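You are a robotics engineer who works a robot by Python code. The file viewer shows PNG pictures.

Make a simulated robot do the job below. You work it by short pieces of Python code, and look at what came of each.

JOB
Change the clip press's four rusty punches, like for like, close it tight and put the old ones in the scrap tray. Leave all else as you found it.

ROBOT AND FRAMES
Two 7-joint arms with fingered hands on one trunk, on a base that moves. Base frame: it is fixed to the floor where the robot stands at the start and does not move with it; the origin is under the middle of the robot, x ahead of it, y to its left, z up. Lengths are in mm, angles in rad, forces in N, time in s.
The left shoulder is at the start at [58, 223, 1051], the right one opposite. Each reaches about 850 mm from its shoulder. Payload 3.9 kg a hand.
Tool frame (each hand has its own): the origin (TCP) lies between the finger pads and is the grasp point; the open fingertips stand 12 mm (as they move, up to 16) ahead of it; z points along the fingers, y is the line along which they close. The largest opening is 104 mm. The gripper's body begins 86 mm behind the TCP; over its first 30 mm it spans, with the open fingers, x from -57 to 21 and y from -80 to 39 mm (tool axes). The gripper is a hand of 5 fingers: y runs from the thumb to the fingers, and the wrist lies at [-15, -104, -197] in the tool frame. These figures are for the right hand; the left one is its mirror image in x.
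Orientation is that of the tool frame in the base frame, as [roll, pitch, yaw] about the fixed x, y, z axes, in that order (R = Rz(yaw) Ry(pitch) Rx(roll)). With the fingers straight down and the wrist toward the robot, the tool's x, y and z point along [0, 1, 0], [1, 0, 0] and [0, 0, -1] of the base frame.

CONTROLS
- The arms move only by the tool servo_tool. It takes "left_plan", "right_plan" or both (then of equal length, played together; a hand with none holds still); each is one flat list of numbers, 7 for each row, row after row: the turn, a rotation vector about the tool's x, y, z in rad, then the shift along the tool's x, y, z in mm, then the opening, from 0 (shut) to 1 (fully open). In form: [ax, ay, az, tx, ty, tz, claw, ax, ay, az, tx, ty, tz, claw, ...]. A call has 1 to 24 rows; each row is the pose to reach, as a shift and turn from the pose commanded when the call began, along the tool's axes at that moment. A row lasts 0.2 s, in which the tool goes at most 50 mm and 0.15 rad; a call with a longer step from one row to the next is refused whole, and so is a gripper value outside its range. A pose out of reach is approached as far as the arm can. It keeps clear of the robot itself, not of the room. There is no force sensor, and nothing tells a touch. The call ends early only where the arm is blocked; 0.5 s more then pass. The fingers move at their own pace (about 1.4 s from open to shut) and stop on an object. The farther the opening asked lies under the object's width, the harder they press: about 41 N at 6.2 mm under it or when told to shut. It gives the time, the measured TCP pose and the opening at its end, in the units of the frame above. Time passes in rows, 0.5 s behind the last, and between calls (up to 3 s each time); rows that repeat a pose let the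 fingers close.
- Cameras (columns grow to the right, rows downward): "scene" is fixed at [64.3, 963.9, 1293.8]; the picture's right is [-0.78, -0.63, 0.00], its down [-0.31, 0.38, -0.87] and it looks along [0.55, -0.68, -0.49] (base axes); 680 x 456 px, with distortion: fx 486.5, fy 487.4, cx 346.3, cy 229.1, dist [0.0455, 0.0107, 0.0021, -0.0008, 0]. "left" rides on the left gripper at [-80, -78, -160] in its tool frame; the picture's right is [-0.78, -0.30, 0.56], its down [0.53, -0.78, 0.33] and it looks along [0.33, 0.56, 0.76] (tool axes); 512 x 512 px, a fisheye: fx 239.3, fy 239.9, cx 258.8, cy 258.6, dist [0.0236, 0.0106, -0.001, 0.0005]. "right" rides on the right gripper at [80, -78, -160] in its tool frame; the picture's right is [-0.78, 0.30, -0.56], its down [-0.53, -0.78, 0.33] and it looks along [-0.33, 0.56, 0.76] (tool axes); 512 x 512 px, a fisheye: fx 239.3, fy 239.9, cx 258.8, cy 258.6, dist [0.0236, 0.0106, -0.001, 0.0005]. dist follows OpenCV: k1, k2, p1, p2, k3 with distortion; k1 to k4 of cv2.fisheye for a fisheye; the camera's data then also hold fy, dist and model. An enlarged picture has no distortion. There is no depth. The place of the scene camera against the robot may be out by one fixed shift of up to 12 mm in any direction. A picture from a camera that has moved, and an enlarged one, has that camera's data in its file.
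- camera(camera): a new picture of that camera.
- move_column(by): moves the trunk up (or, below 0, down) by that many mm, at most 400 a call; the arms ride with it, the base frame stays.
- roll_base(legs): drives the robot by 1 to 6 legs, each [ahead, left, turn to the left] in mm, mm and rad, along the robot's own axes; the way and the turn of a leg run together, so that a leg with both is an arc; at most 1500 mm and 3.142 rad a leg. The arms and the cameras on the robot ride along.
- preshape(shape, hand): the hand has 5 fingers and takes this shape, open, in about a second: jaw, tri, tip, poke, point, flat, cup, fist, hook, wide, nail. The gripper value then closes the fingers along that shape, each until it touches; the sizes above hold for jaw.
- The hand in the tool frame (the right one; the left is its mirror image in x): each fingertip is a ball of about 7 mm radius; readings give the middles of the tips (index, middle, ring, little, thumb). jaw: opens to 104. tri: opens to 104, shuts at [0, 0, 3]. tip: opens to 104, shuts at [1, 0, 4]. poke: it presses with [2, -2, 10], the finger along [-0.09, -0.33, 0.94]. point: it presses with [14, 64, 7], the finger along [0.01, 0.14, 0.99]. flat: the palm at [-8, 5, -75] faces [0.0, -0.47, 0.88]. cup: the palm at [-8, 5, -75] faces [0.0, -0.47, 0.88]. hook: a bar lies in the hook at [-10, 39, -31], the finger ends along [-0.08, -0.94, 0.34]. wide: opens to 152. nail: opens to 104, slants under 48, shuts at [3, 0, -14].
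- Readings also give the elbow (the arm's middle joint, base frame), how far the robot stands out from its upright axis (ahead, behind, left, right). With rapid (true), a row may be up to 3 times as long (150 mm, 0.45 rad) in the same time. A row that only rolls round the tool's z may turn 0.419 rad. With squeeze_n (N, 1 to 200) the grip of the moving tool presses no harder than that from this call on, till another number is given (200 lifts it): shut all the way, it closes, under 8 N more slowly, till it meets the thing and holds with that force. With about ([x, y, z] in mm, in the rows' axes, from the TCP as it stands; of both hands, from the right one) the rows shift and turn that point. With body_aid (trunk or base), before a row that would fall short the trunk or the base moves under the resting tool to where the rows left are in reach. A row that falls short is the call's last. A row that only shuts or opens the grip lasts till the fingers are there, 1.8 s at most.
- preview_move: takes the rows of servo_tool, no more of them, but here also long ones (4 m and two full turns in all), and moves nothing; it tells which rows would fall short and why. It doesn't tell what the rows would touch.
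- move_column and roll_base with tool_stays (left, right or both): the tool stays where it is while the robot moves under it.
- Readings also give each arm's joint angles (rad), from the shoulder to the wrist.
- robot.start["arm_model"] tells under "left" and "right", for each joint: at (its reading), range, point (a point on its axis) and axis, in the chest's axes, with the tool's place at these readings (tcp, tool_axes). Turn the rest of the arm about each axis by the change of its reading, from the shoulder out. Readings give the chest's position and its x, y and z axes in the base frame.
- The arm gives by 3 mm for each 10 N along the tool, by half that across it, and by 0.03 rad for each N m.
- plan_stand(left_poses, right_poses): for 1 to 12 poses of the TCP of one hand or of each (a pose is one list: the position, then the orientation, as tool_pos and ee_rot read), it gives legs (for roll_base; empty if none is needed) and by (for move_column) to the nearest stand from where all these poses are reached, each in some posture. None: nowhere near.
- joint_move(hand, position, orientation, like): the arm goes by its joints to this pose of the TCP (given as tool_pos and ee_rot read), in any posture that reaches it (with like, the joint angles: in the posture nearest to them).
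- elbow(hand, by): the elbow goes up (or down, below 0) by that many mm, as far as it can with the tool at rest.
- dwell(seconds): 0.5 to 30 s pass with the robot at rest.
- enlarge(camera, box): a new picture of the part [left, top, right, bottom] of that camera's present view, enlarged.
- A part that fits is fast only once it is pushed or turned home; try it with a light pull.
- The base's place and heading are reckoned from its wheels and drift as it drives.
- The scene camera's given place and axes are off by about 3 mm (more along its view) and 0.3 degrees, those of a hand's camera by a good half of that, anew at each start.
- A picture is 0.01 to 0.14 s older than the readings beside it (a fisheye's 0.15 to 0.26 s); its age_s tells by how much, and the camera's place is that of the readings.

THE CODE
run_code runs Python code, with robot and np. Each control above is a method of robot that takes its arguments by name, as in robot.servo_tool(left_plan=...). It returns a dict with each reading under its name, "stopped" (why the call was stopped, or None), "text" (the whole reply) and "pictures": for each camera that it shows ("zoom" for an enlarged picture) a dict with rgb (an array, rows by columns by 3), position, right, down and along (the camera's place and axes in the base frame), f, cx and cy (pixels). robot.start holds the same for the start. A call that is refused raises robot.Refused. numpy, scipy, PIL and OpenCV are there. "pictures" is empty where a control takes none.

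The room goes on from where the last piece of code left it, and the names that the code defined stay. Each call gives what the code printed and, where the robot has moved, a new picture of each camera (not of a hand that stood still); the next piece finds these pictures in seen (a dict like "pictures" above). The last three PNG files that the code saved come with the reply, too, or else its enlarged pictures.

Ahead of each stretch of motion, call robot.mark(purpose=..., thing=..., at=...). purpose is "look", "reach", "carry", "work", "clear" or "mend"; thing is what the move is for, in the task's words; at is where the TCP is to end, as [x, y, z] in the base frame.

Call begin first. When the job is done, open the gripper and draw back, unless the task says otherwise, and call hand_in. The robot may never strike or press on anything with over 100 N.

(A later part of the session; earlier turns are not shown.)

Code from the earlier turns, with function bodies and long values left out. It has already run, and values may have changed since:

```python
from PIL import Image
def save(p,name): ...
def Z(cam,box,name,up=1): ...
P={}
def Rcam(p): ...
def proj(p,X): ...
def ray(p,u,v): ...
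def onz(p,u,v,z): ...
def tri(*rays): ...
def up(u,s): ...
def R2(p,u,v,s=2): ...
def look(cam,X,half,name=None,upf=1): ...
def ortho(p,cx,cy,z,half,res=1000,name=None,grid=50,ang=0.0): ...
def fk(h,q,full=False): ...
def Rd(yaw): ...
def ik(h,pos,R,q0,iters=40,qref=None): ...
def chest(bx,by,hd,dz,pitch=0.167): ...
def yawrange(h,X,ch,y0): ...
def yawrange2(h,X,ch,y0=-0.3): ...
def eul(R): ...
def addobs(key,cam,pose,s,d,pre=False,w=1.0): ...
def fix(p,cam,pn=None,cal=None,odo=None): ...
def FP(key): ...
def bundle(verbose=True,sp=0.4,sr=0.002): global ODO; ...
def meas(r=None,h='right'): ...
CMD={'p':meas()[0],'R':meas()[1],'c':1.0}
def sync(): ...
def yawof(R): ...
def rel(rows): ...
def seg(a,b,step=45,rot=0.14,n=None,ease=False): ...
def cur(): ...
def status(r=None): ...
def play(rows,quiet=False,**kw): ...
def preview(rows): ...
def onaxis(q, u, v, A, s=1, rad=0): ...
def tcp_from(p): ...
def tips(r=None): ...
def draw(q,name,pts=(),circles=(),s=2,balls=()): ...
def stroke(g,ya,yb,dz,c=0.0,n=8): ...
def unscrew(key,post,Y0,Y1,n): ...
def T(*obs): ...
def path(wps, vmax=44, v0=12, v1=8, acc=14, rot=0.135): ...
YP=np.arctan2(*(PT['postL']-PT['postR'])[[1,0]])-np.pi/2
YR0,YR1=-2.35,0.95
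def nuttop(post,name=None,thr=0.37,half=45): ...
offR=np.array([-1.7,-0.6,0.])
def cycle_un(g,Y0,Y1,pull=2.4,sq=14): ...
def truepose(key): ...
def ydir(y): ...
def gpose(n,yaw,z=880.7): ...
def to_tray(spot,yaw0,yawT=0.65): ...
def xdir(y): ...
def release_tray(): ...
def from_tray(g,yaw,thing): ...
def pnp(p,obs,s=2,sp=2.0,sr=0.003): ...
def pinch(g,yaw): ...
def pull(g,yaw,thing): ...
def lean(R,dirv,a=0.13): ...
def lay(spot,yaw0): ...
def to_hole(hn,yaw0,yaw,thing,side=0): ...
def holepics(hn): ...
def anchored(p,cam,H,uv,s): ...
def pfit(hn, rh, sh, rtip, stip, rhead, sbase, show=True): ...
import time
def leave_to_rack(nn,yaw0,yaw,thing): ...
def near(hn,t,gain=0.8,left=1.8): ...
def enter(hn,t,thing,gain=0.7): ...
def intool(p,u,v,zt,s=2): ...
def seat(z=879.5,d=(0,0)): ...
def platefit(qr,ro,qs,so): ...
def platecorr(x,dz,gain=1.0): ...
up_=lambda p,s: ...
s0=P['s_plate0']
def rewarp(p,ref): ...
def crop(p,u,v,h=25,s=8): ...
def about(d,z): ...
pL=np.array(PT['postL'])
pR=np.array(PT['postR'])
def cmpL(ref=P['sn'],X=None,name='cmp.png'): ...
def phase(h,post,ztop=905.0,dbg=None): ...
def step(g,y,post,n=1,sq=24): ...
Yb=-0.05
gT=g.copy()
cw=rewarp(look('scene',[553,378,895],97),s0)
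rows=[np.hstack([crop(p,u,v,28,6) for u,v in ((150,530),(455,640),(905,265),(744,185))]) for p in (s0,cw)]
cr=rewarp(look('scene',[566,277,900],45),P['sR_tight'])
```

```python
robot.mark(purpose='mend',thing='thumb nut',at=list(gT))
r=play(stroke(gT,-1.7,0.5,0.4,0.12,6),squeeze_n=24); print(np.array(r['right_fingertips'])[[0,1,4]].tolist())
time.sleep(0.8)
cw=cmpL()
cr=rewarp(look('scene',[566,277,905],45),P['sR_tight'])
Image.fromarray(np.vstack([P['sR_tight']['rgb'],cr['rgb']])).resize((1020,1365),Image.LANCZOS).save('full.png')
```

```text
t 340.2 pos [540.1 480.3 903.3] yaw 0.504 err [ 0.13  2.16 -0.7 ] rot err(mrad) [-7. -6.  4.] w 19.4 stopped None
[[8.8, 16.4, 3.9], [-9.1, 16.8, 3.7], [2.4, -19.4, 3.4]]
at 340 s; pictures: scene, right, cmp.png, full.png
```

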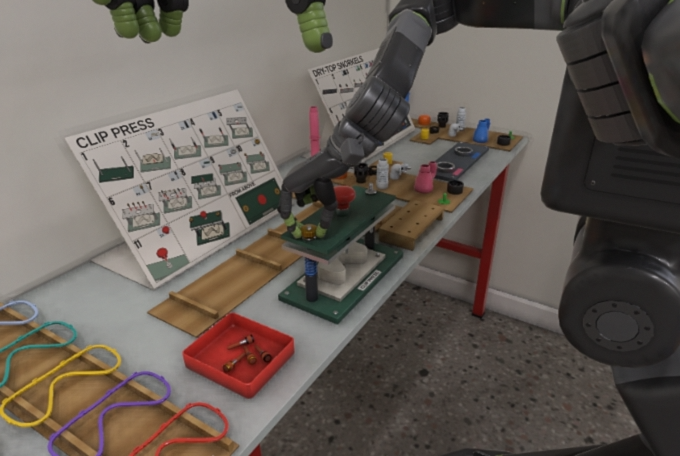

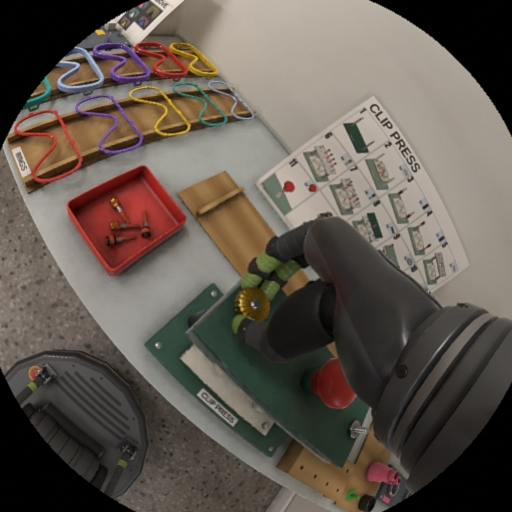

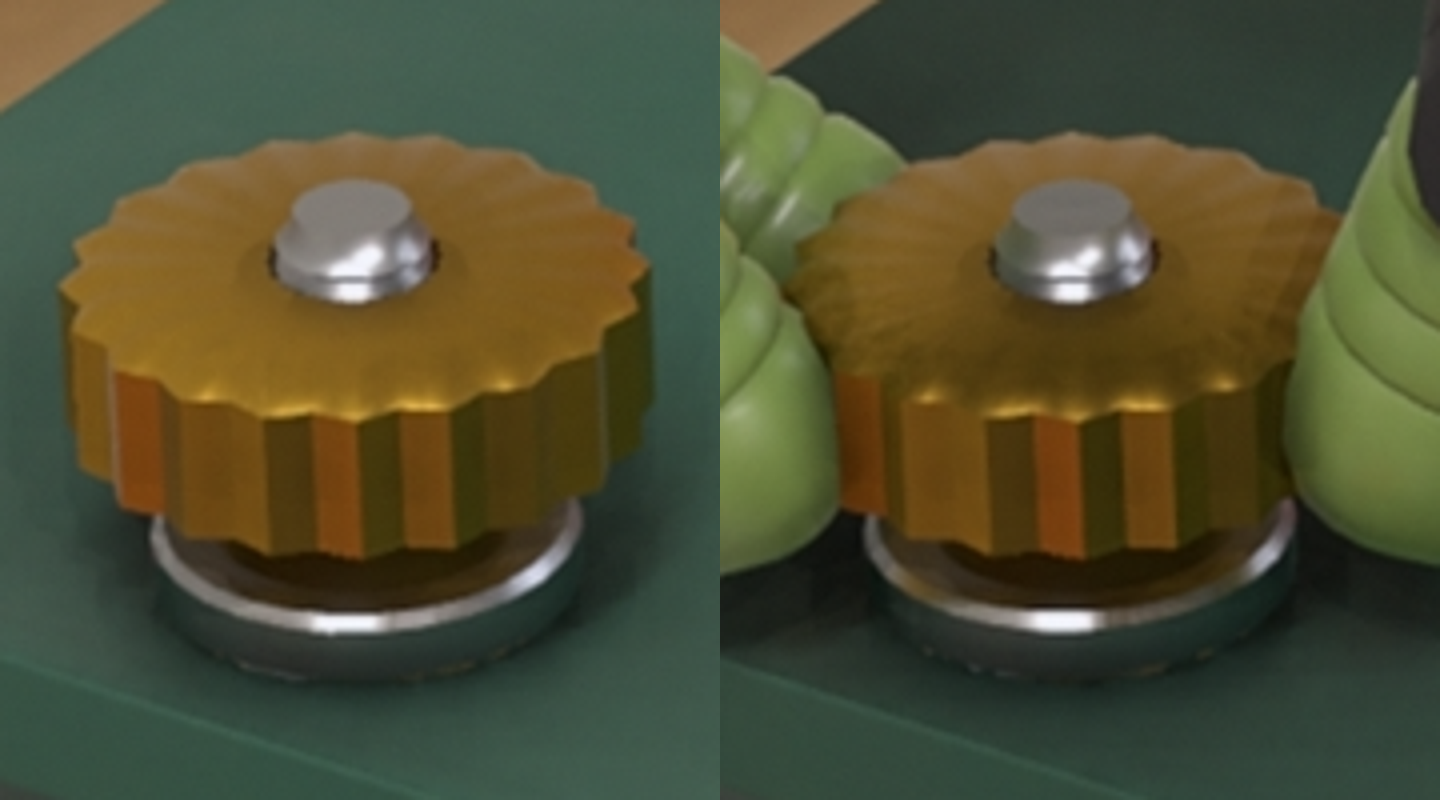

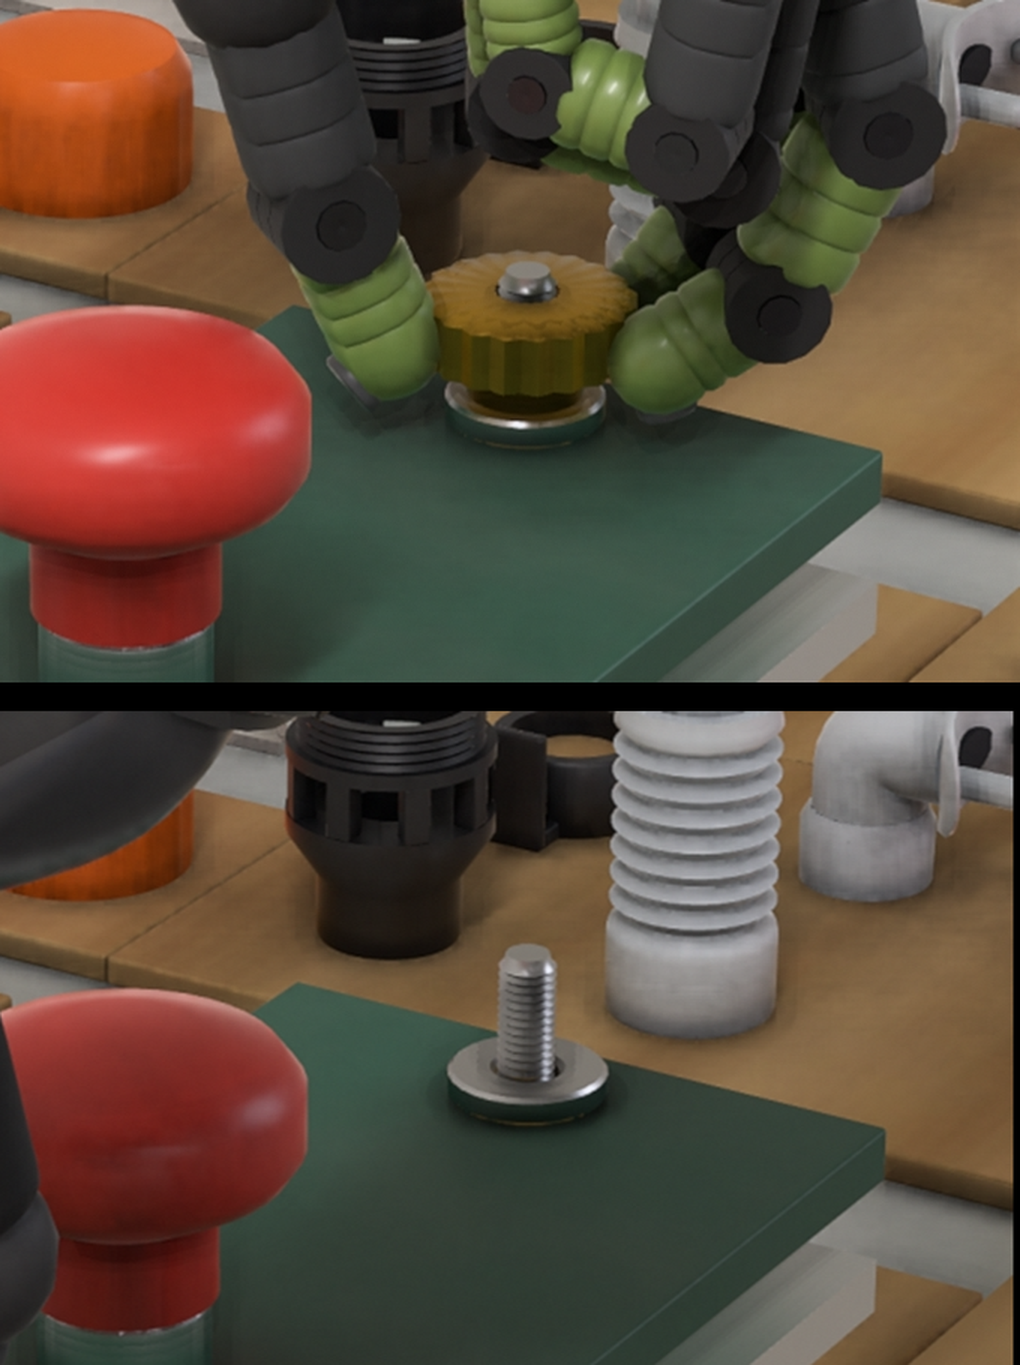

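```python
pc=CMD['p'].copy()
robot.mark(purpose='clear',thing='thumb nut',at=[pc[0],pc[1],940])
r=play([(pc,Rd(0.5),0.42),(pc+[0,0,10],Rd(0.49),0.42),(pc+[0,0,32],Rd(0.45),0.42)],quiet=True)
gB=np.array([657.7,96.9,770.3]); hov=gB+[0,0,30]
robot.mark(purpose='reach',thing='thumb nut',at=list(gB))
rows=path([([545,462,968],0.4,0.42),([572,380,982],0.3,0.42),([610,235,962],0.18,0.42),([650,120,880],YP,0.42),(hov,YP,0.42)],v0=26)
print(len(rows)); print(preview(rows))
r=play(rows)
time.sleep(1.3)
h=look('right',[660,99,768],60,'h.png',2)
```

```text
14
every row is in reach
right fingertips at the last pose, as now bent (base frame): [[686.0, 111.0, 796.0], [689.0, 94.0, 796.0], [655.0, 73.0, 856.0], [656.0, 62.0, 862.0], [629.0, 96.0, 796.0]]
t 345.7 pos [658.   99.7 800.7] yaw 0.133 err [0.3 2.8 0.4] rot err(mrad) [ 5. -3.  6.] w 44.0 stopped None
at 346 s; pictures: scene, right, h.png
```

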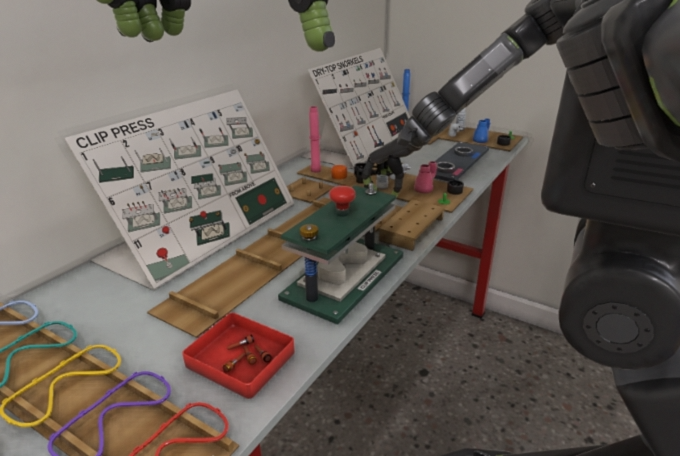

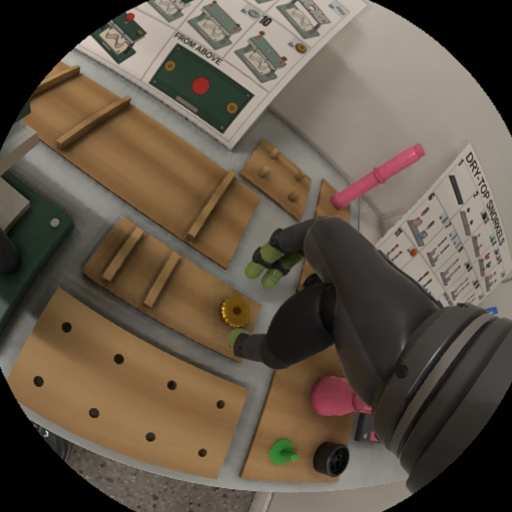

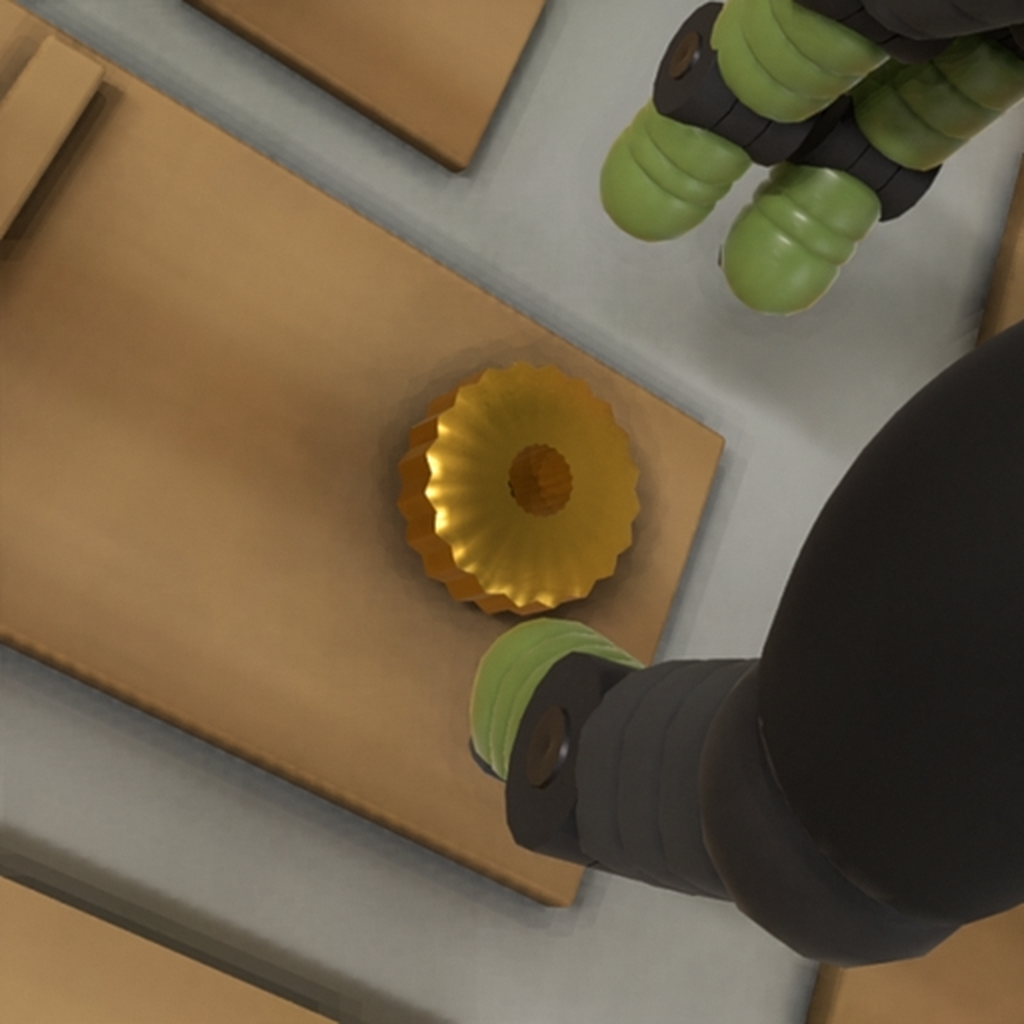

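```python
t=intool(h,540,480,29.8); print(t)
d=CMD['R']@np.array([t[0],t[1],0]); gB=gB+0.8*d; print(gB)
assert np.linalg.norm(d)<4
r=play([(gB+[0,0,16],Rd(YP),0.42),(gB+[0,0,5],Rd(YP),0.42),(gB-[0,0,0.4],Rd(YP),0.42),(gB-[0,0,0.4],Rd(YP),0.12)],squeeze_n=14)
print(np.array(r['right_fingertips'])[[0,1,4]])
time.sleep(1)
h=look('right',[660,99,770],45,'h.png',2)
print(offR, YR0, YR1)
```

```text
[-0.66 -1.27 29.8 ]
[656.76  96.24 770.3 ]
t 347.9 pos [658.2  98.7 769.3] yaw 0.133 err [ 1.44  2.46 -0.6 ] rot err(mrad) [ 3. -3.  6.] w 20.4 stopped None
[[  9.4  17.1   4.4]
 [ -9.5  18.6   4. ]
 [  0.1 -20.6   2.2]]
[-1.7 -0.6  0. ] -2.35 0.95
at 348 s; pictures: scene, right, h.png
```

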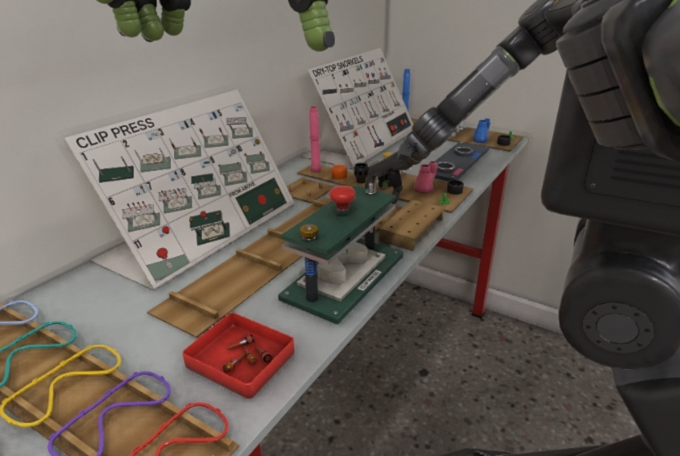

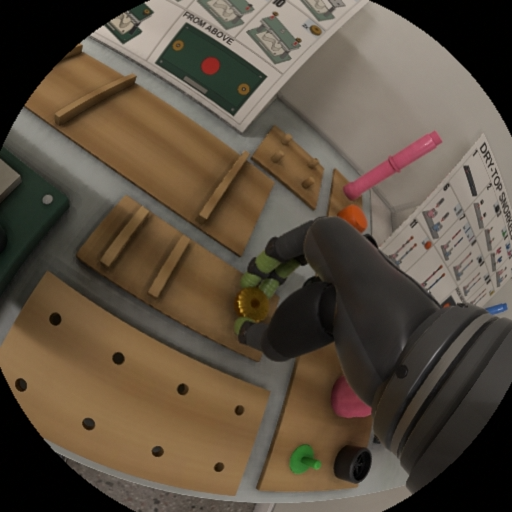

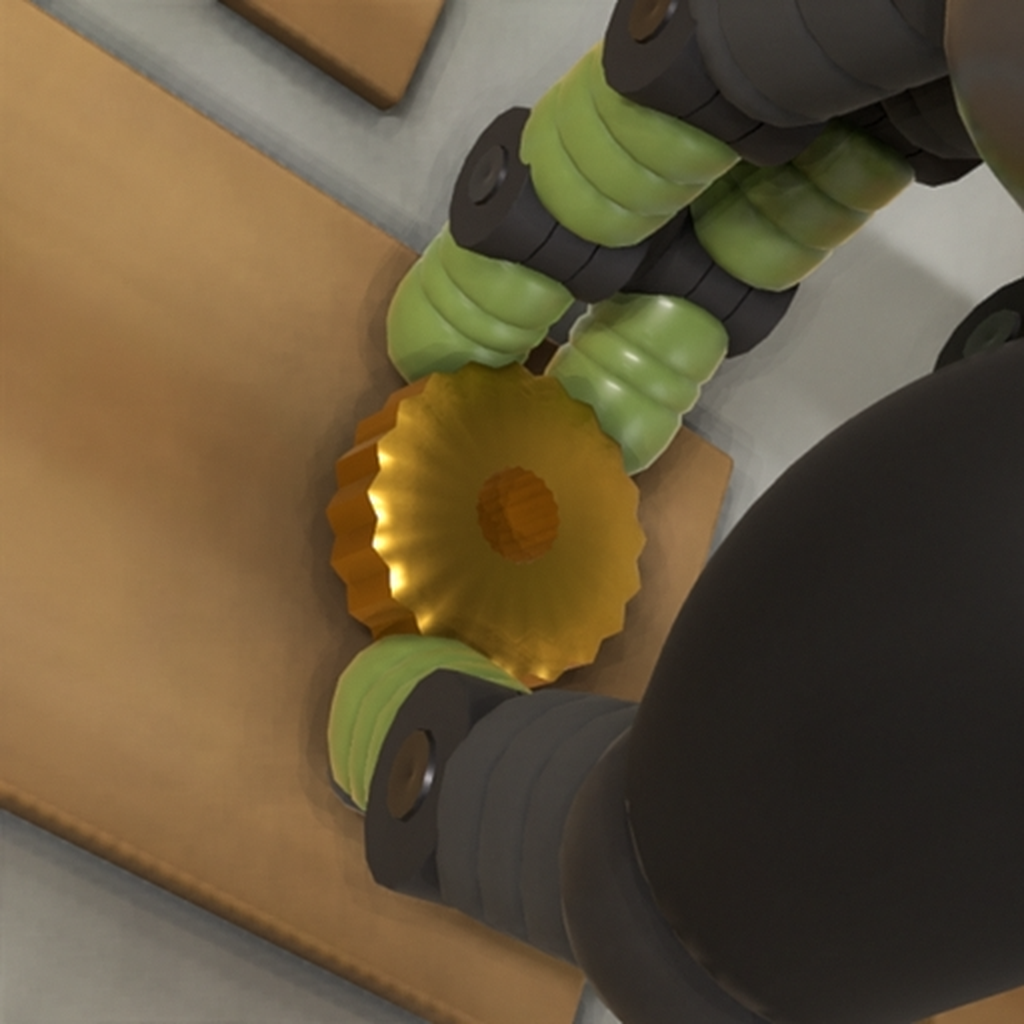

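```python
gR=np.array([pR[0]-2.5,pR[1]-1.5,0]); hov=gR+[0,0,934]
robot.mark(purpose='carry',thing='thumb nut',at=[pR[0],pR[1],909])
rows=path([(gB+[0,0,30],YP,0.12),([645,125,880],0.3,0.12),([605,205,945],0.65,0.12),([570,262,952],0.9,0.12),(hov,YR1,0.12)],v0=8,v1=6)
print(len(rows)); print(preview(rows))
r=play(rows)
print(np.array(r['right_fingertips'])[[0,1,4]])
time.sleep(1.5)
h=look('right',[pR[0],pR[1],922],30,'h.png',2); qh=fix(h,'right')
a=look('scene',[pR[0],pR[1],915],35,'a.png',1.6); qa=fix(a,'scene')
```

```text
11
every row is in reach
right fingertips at the last pose, as now bent (base frame): [[566.0, 296.0, 928.0], [581.0, 286.0, 929.0], [580.0, 256.0, 994.0], [588.0, 249.0, 999.0], [552.0, 260.0, 930.0]]
t 350.6 pos [565.7 275.6 929.6] yaw 0.950 err [ 2.38  0.34 -4.4 ] rot err(mrad) [ 2. -2.  0.] w 20.4 stopped None
[[  9.2  16.3   4.4]
 [ -8.6  17.    3.4]
 [  0.1 -20.6   2.2]]
at 351 s; pictures: scene, right, h.png, a.png
```

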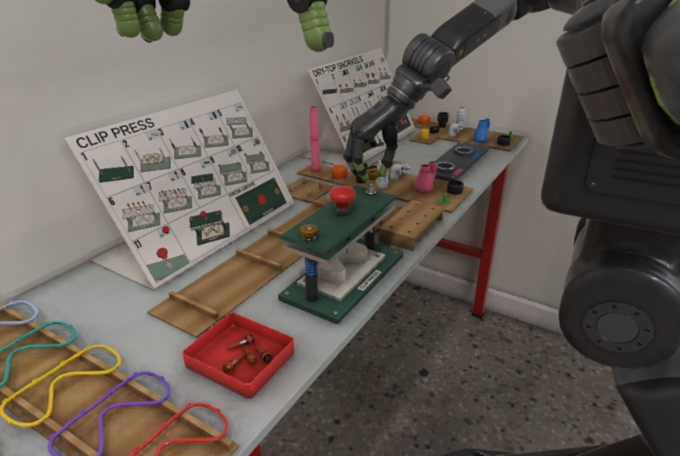

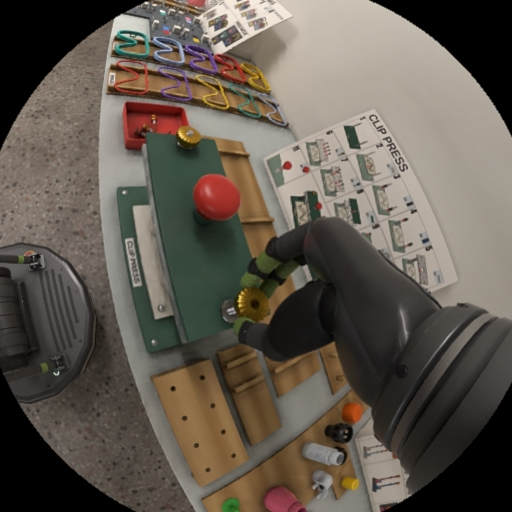

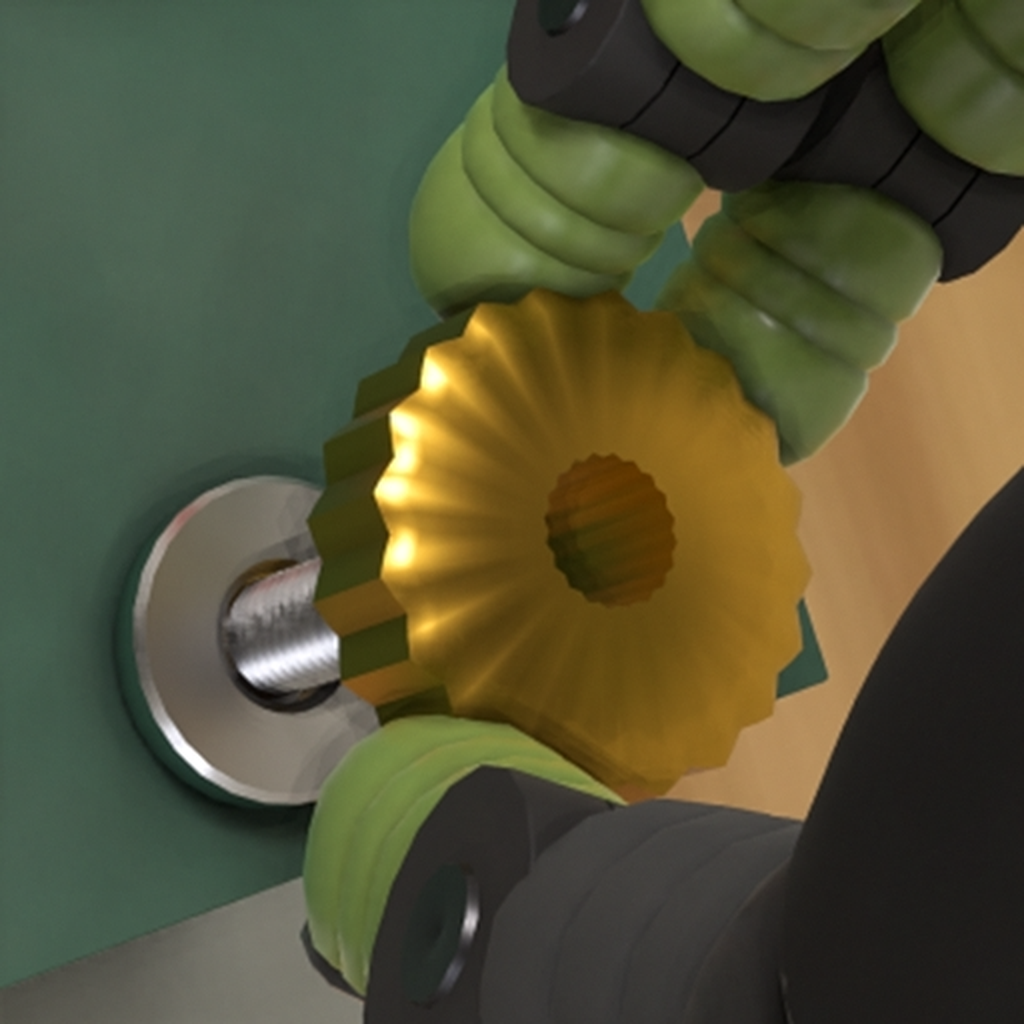

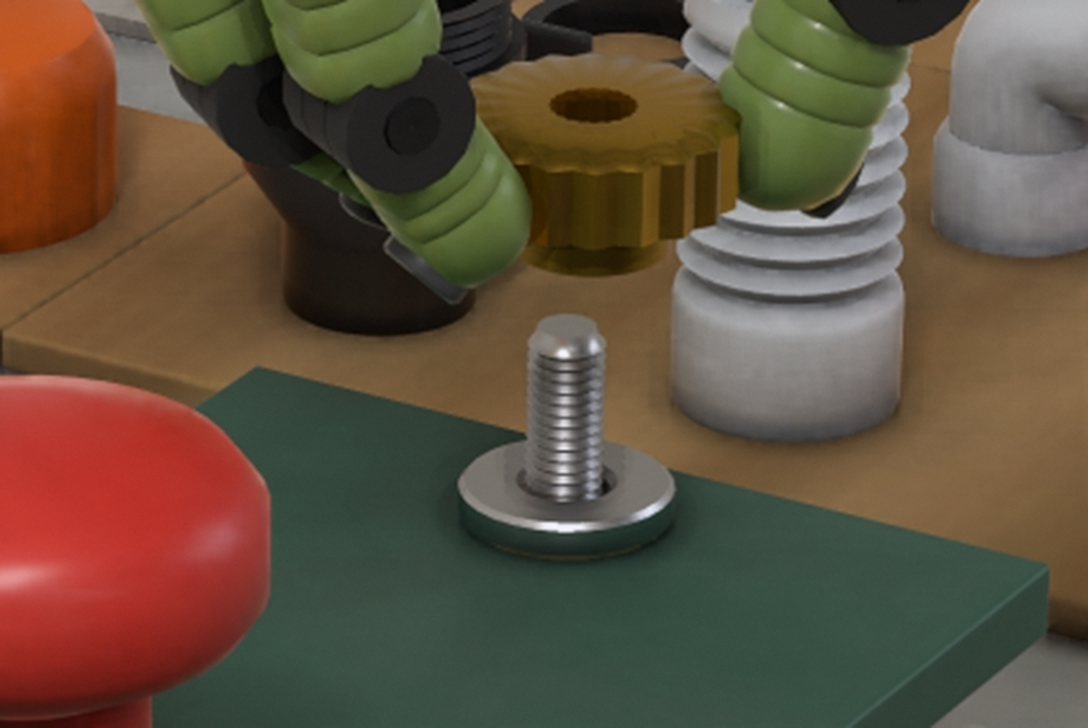

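```python
def nutoff(qa,ua,va,qh,uh,vh,post,foot):
    # foot: post's foot in the hand picture; anchors the hand camera sideways
    F=onz(qh,up(foot[0],2),up(foot[1],2),890.8); print('foot off',(F-post)[:2].round(2))
    oa,da=ray(qa,up(ua,1.6),up(va,1.6)); oh,dh=ray(qh,up(uh,2),up(vh,2)); oh=oh-np.r_[(F-post)[:2],0]
    X,e=tri((oa,da),(oh,dh)); print('nut',X.round(2),'off',(X-post).round(2),e.round(2)); return X
a=look('scene',[pR[0],pR[1],915],35,'a.png',1.6); qa=fix(a,'scene')
print(onaxis(qa,594,104,pR,1.6),onaxis(qa,567,327,pR,1.6))
X=nutoff(qa,594,104,qh,610,530,pR,(280,632))
print(tcp_from(h)[0])
```

```text
(np.float64(933.0), -2.1) (np.float64(908.9), 0.1)
foot off [-0.47 -2.34]
nut [564.22 275.8  933.3 ] off [-1.6  -0.96 24.47] [0.29 0.29]
[565.5  274.46 931.07]
at 351 s; pictures: a.png
```

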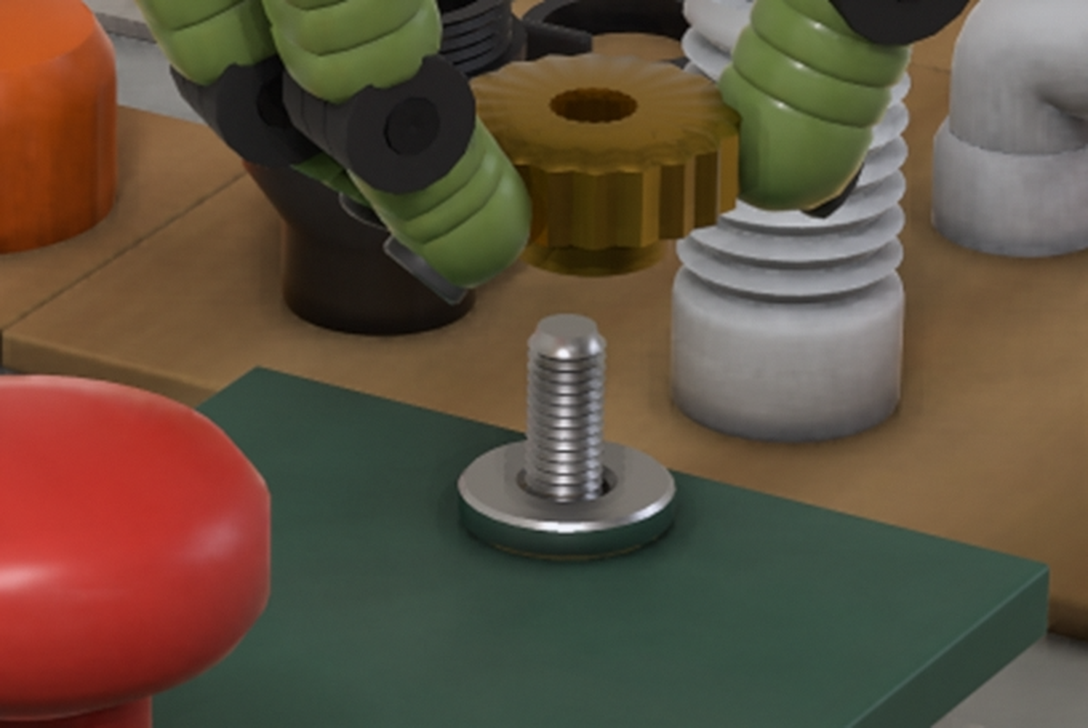

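```python
gR=gR+[1.5,1.0,0]
r=play([(gR+[0,0,930],Rd(YR1),0.12),(gR+[0,0,926.5],Rd(YR1),0.12)])
time.sleep(1.5)
a=look('scene',[pR[0],pR[1],915],35,'a.png',1.6); qa=fix(a,'scene')
h=look('right',[pR[0],pR[1],918],30,'h.png',2); qh=fix(h,'right')
```

```text
t 351.3 pos [564.4 276.3 924.5] yaw 0.950 err [-0.42  0.04 -2.  ] rot err(mrad) [ 2. -2.  0.] w 20.4 stopped None
at 351 s; pictures: scene, right, a.png, h.png
```

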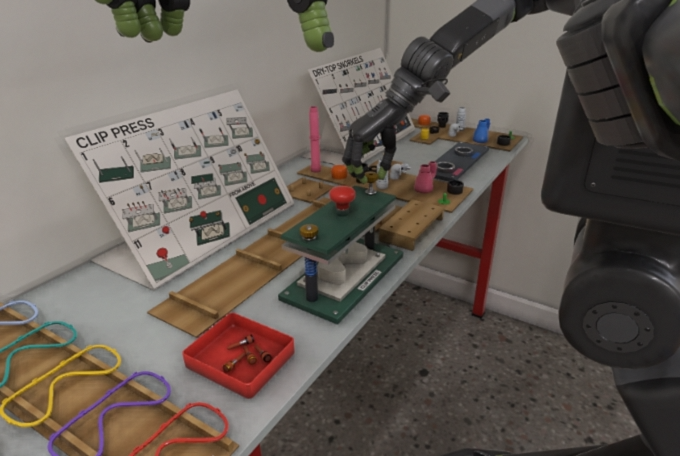

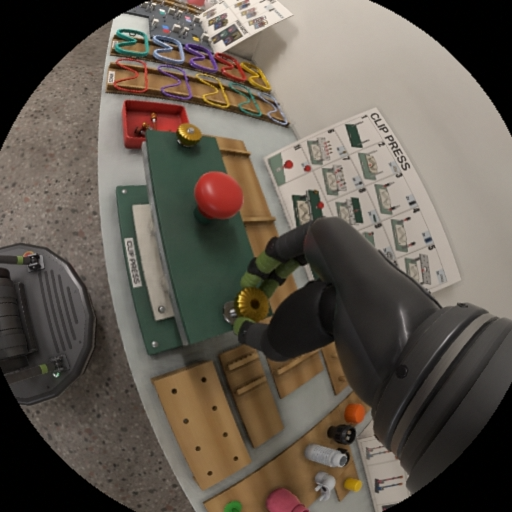

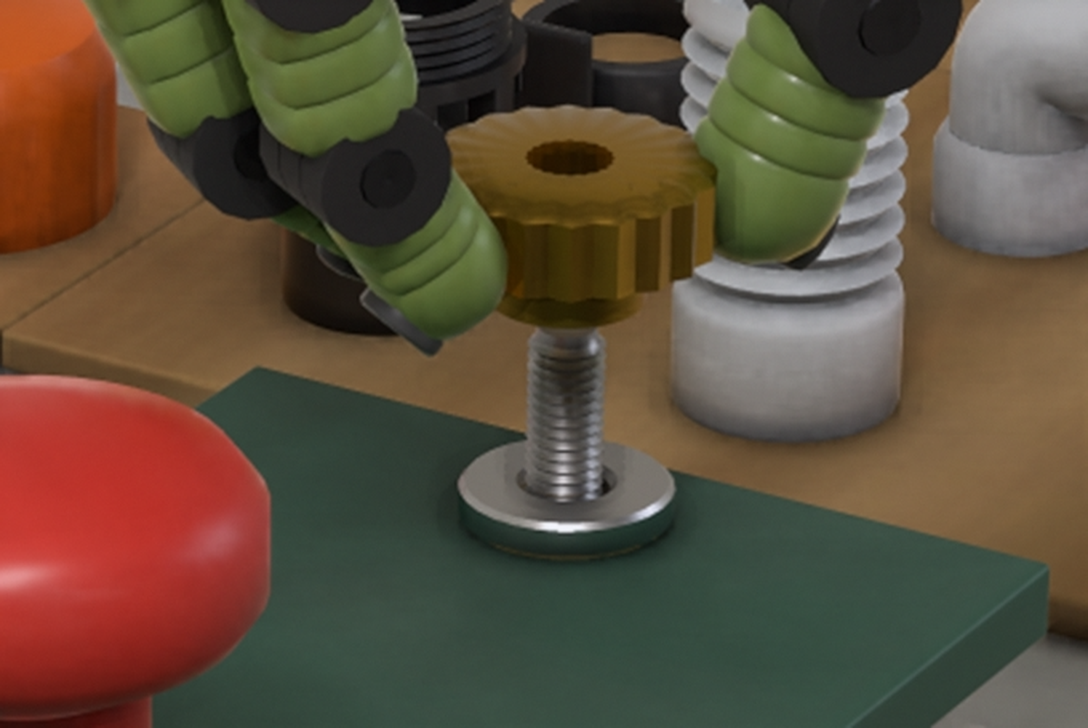

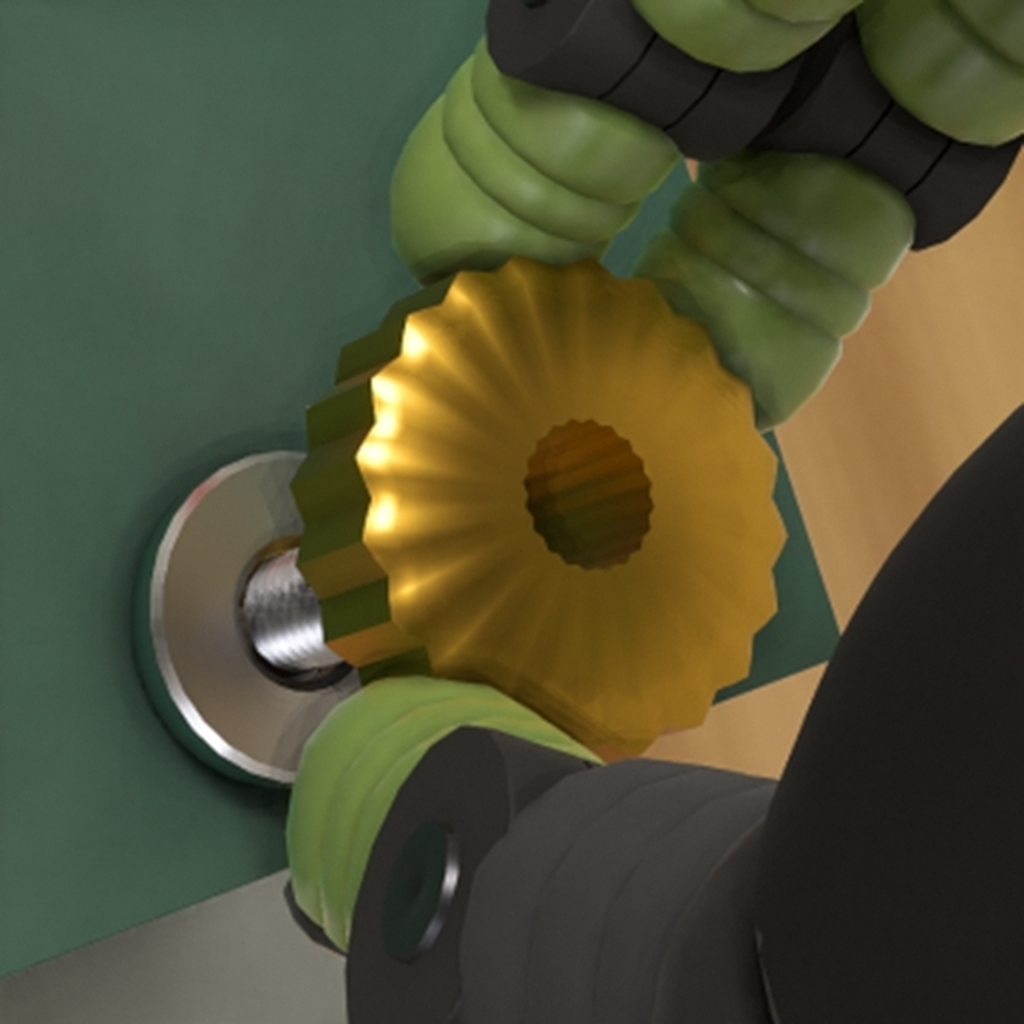

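```python
X=nutoff(qa,570,157,qh,588,495,pR,(297,610))
off=(X-pR)[:2]; assert np.linalg.norm(off)<1.5
gR=gR-0.7*np.r_[off,0]
dz=926.5-X[2]; print(dz)
robot.mark(purpose='work',thing='thumb nut',at=[pR[0],pR[1],904])
r=play([(gR+[0,0,z],Rd(YR1),0.12) for z in (923.5,920,916,912.5,910.2,909)])
print(np.array(r['right_fingertips'])[[0,1,4]])
time.sleep(1)
a=look('scene',[pR[0],pR[1],905],30,'a.png',1.6); qa=fix(a,'scene')
h=look('right',[pR[0],pR[1],905],30,'h.png',2); qh=fix(h,'right')
```

```text
foot off [-0.85 -2.19]
nut [565.36 277.61 927.69] off [-0.46  0.84 18.86] [0.05 0.05]
-1.1931500185154391
t 352.7 pos [565.7 275.9 908.7] yaw 0.949 err [ 0.55  0.23 -0.3 ] rot err(mrad) [ 2. -2. -1.] w 20.4 stopped None
[[  9.2  16.3   4.4]
 [ -8.8  18.3   3.6]
 [  0.1 -20.6   2.2]]
at 353 s; pictures: scene, right, a.png, h.png
```

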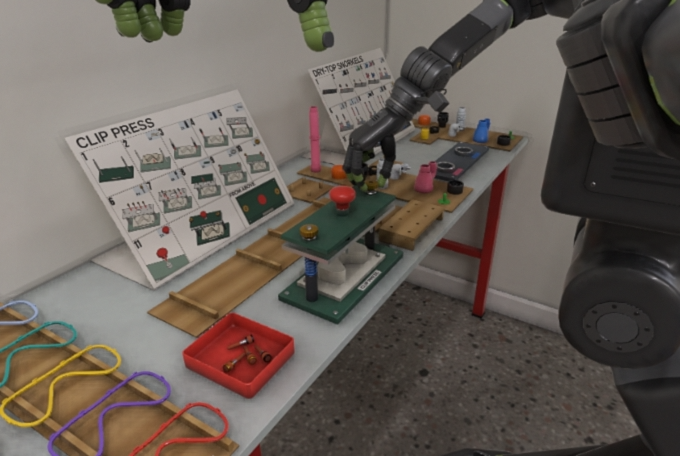

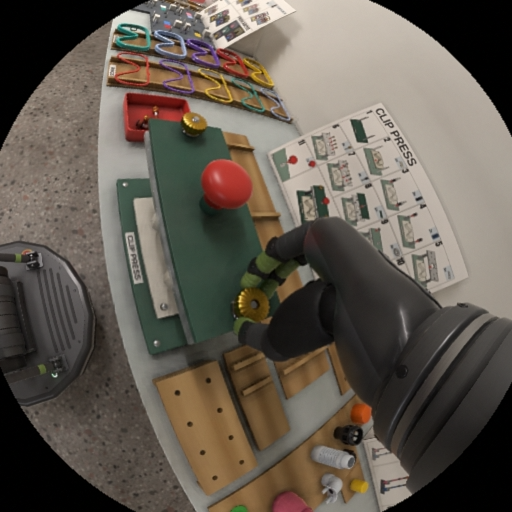

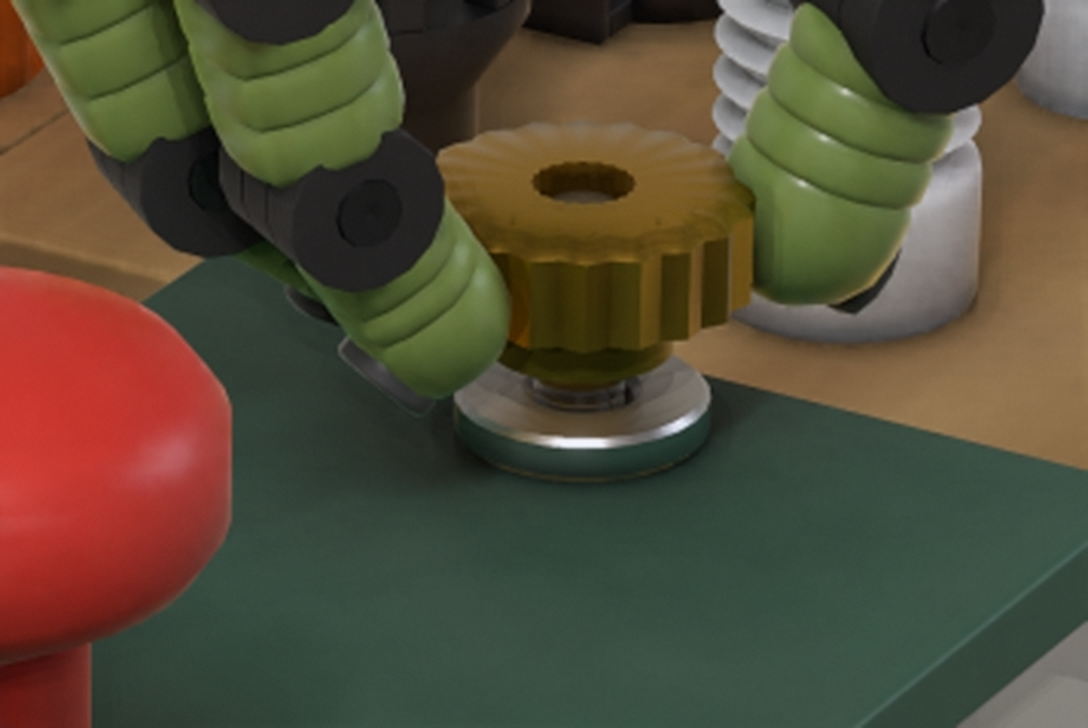

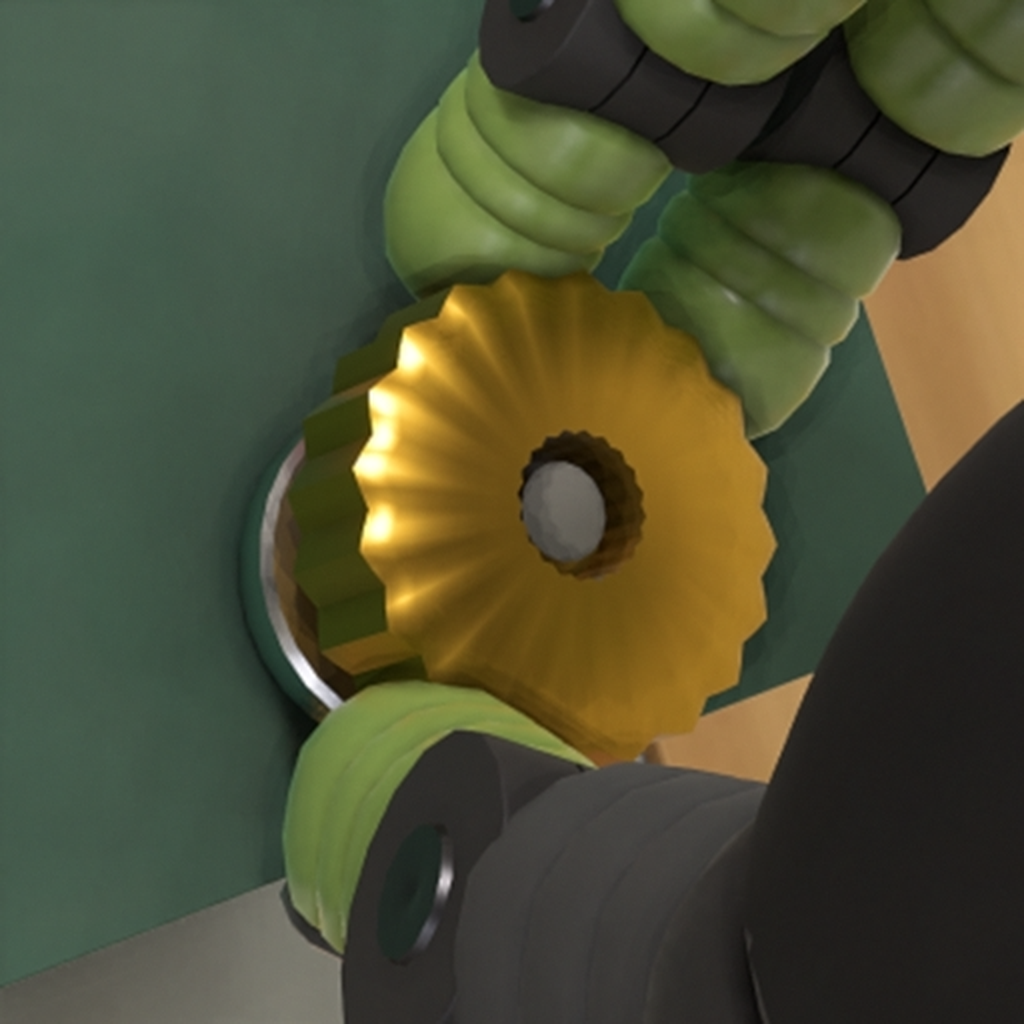

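```python
print('top before',onaxis(qa,583,182,pR,1.6))
gxy=np.array([pR[0]+offR[0]+0.3,pR[1]+offR[1]-0.2,0]); g=gxy+[0,0,908.3]
r=play([(g,Rd(YR1-0.1),0.12)]+stroke(g,YR1-0.1,YR0,-0.9,0.12,8),squeeze_n=14)
print(np.array(r['right_fingertips'])[[0,1,4]])
time.sleep(1)
a=look('scene',[pR[0],pR[1],905],30,'a.png',1.6); qa=fix(a,'scene')
h=look('right',[pR[0],pR[1],905],30,'h.png',2); qh=fix(h,'right')
```

```text
top before (np.float64(911.1), 0.1)
t 355.0 pos [566.1 276.1 908.2] yaw -2.348 err [1.68 0.14 0.8 ] rot err(mrad) [-4. -5.  2.] w 20.9 stopped None
[[  8.9  17.3   4.4]
 [ -9.6  17.2   3.5]
 [  1.6 -19.3   2.9]]
at 355 s; pictures: scene, right, a.png, h.png
```

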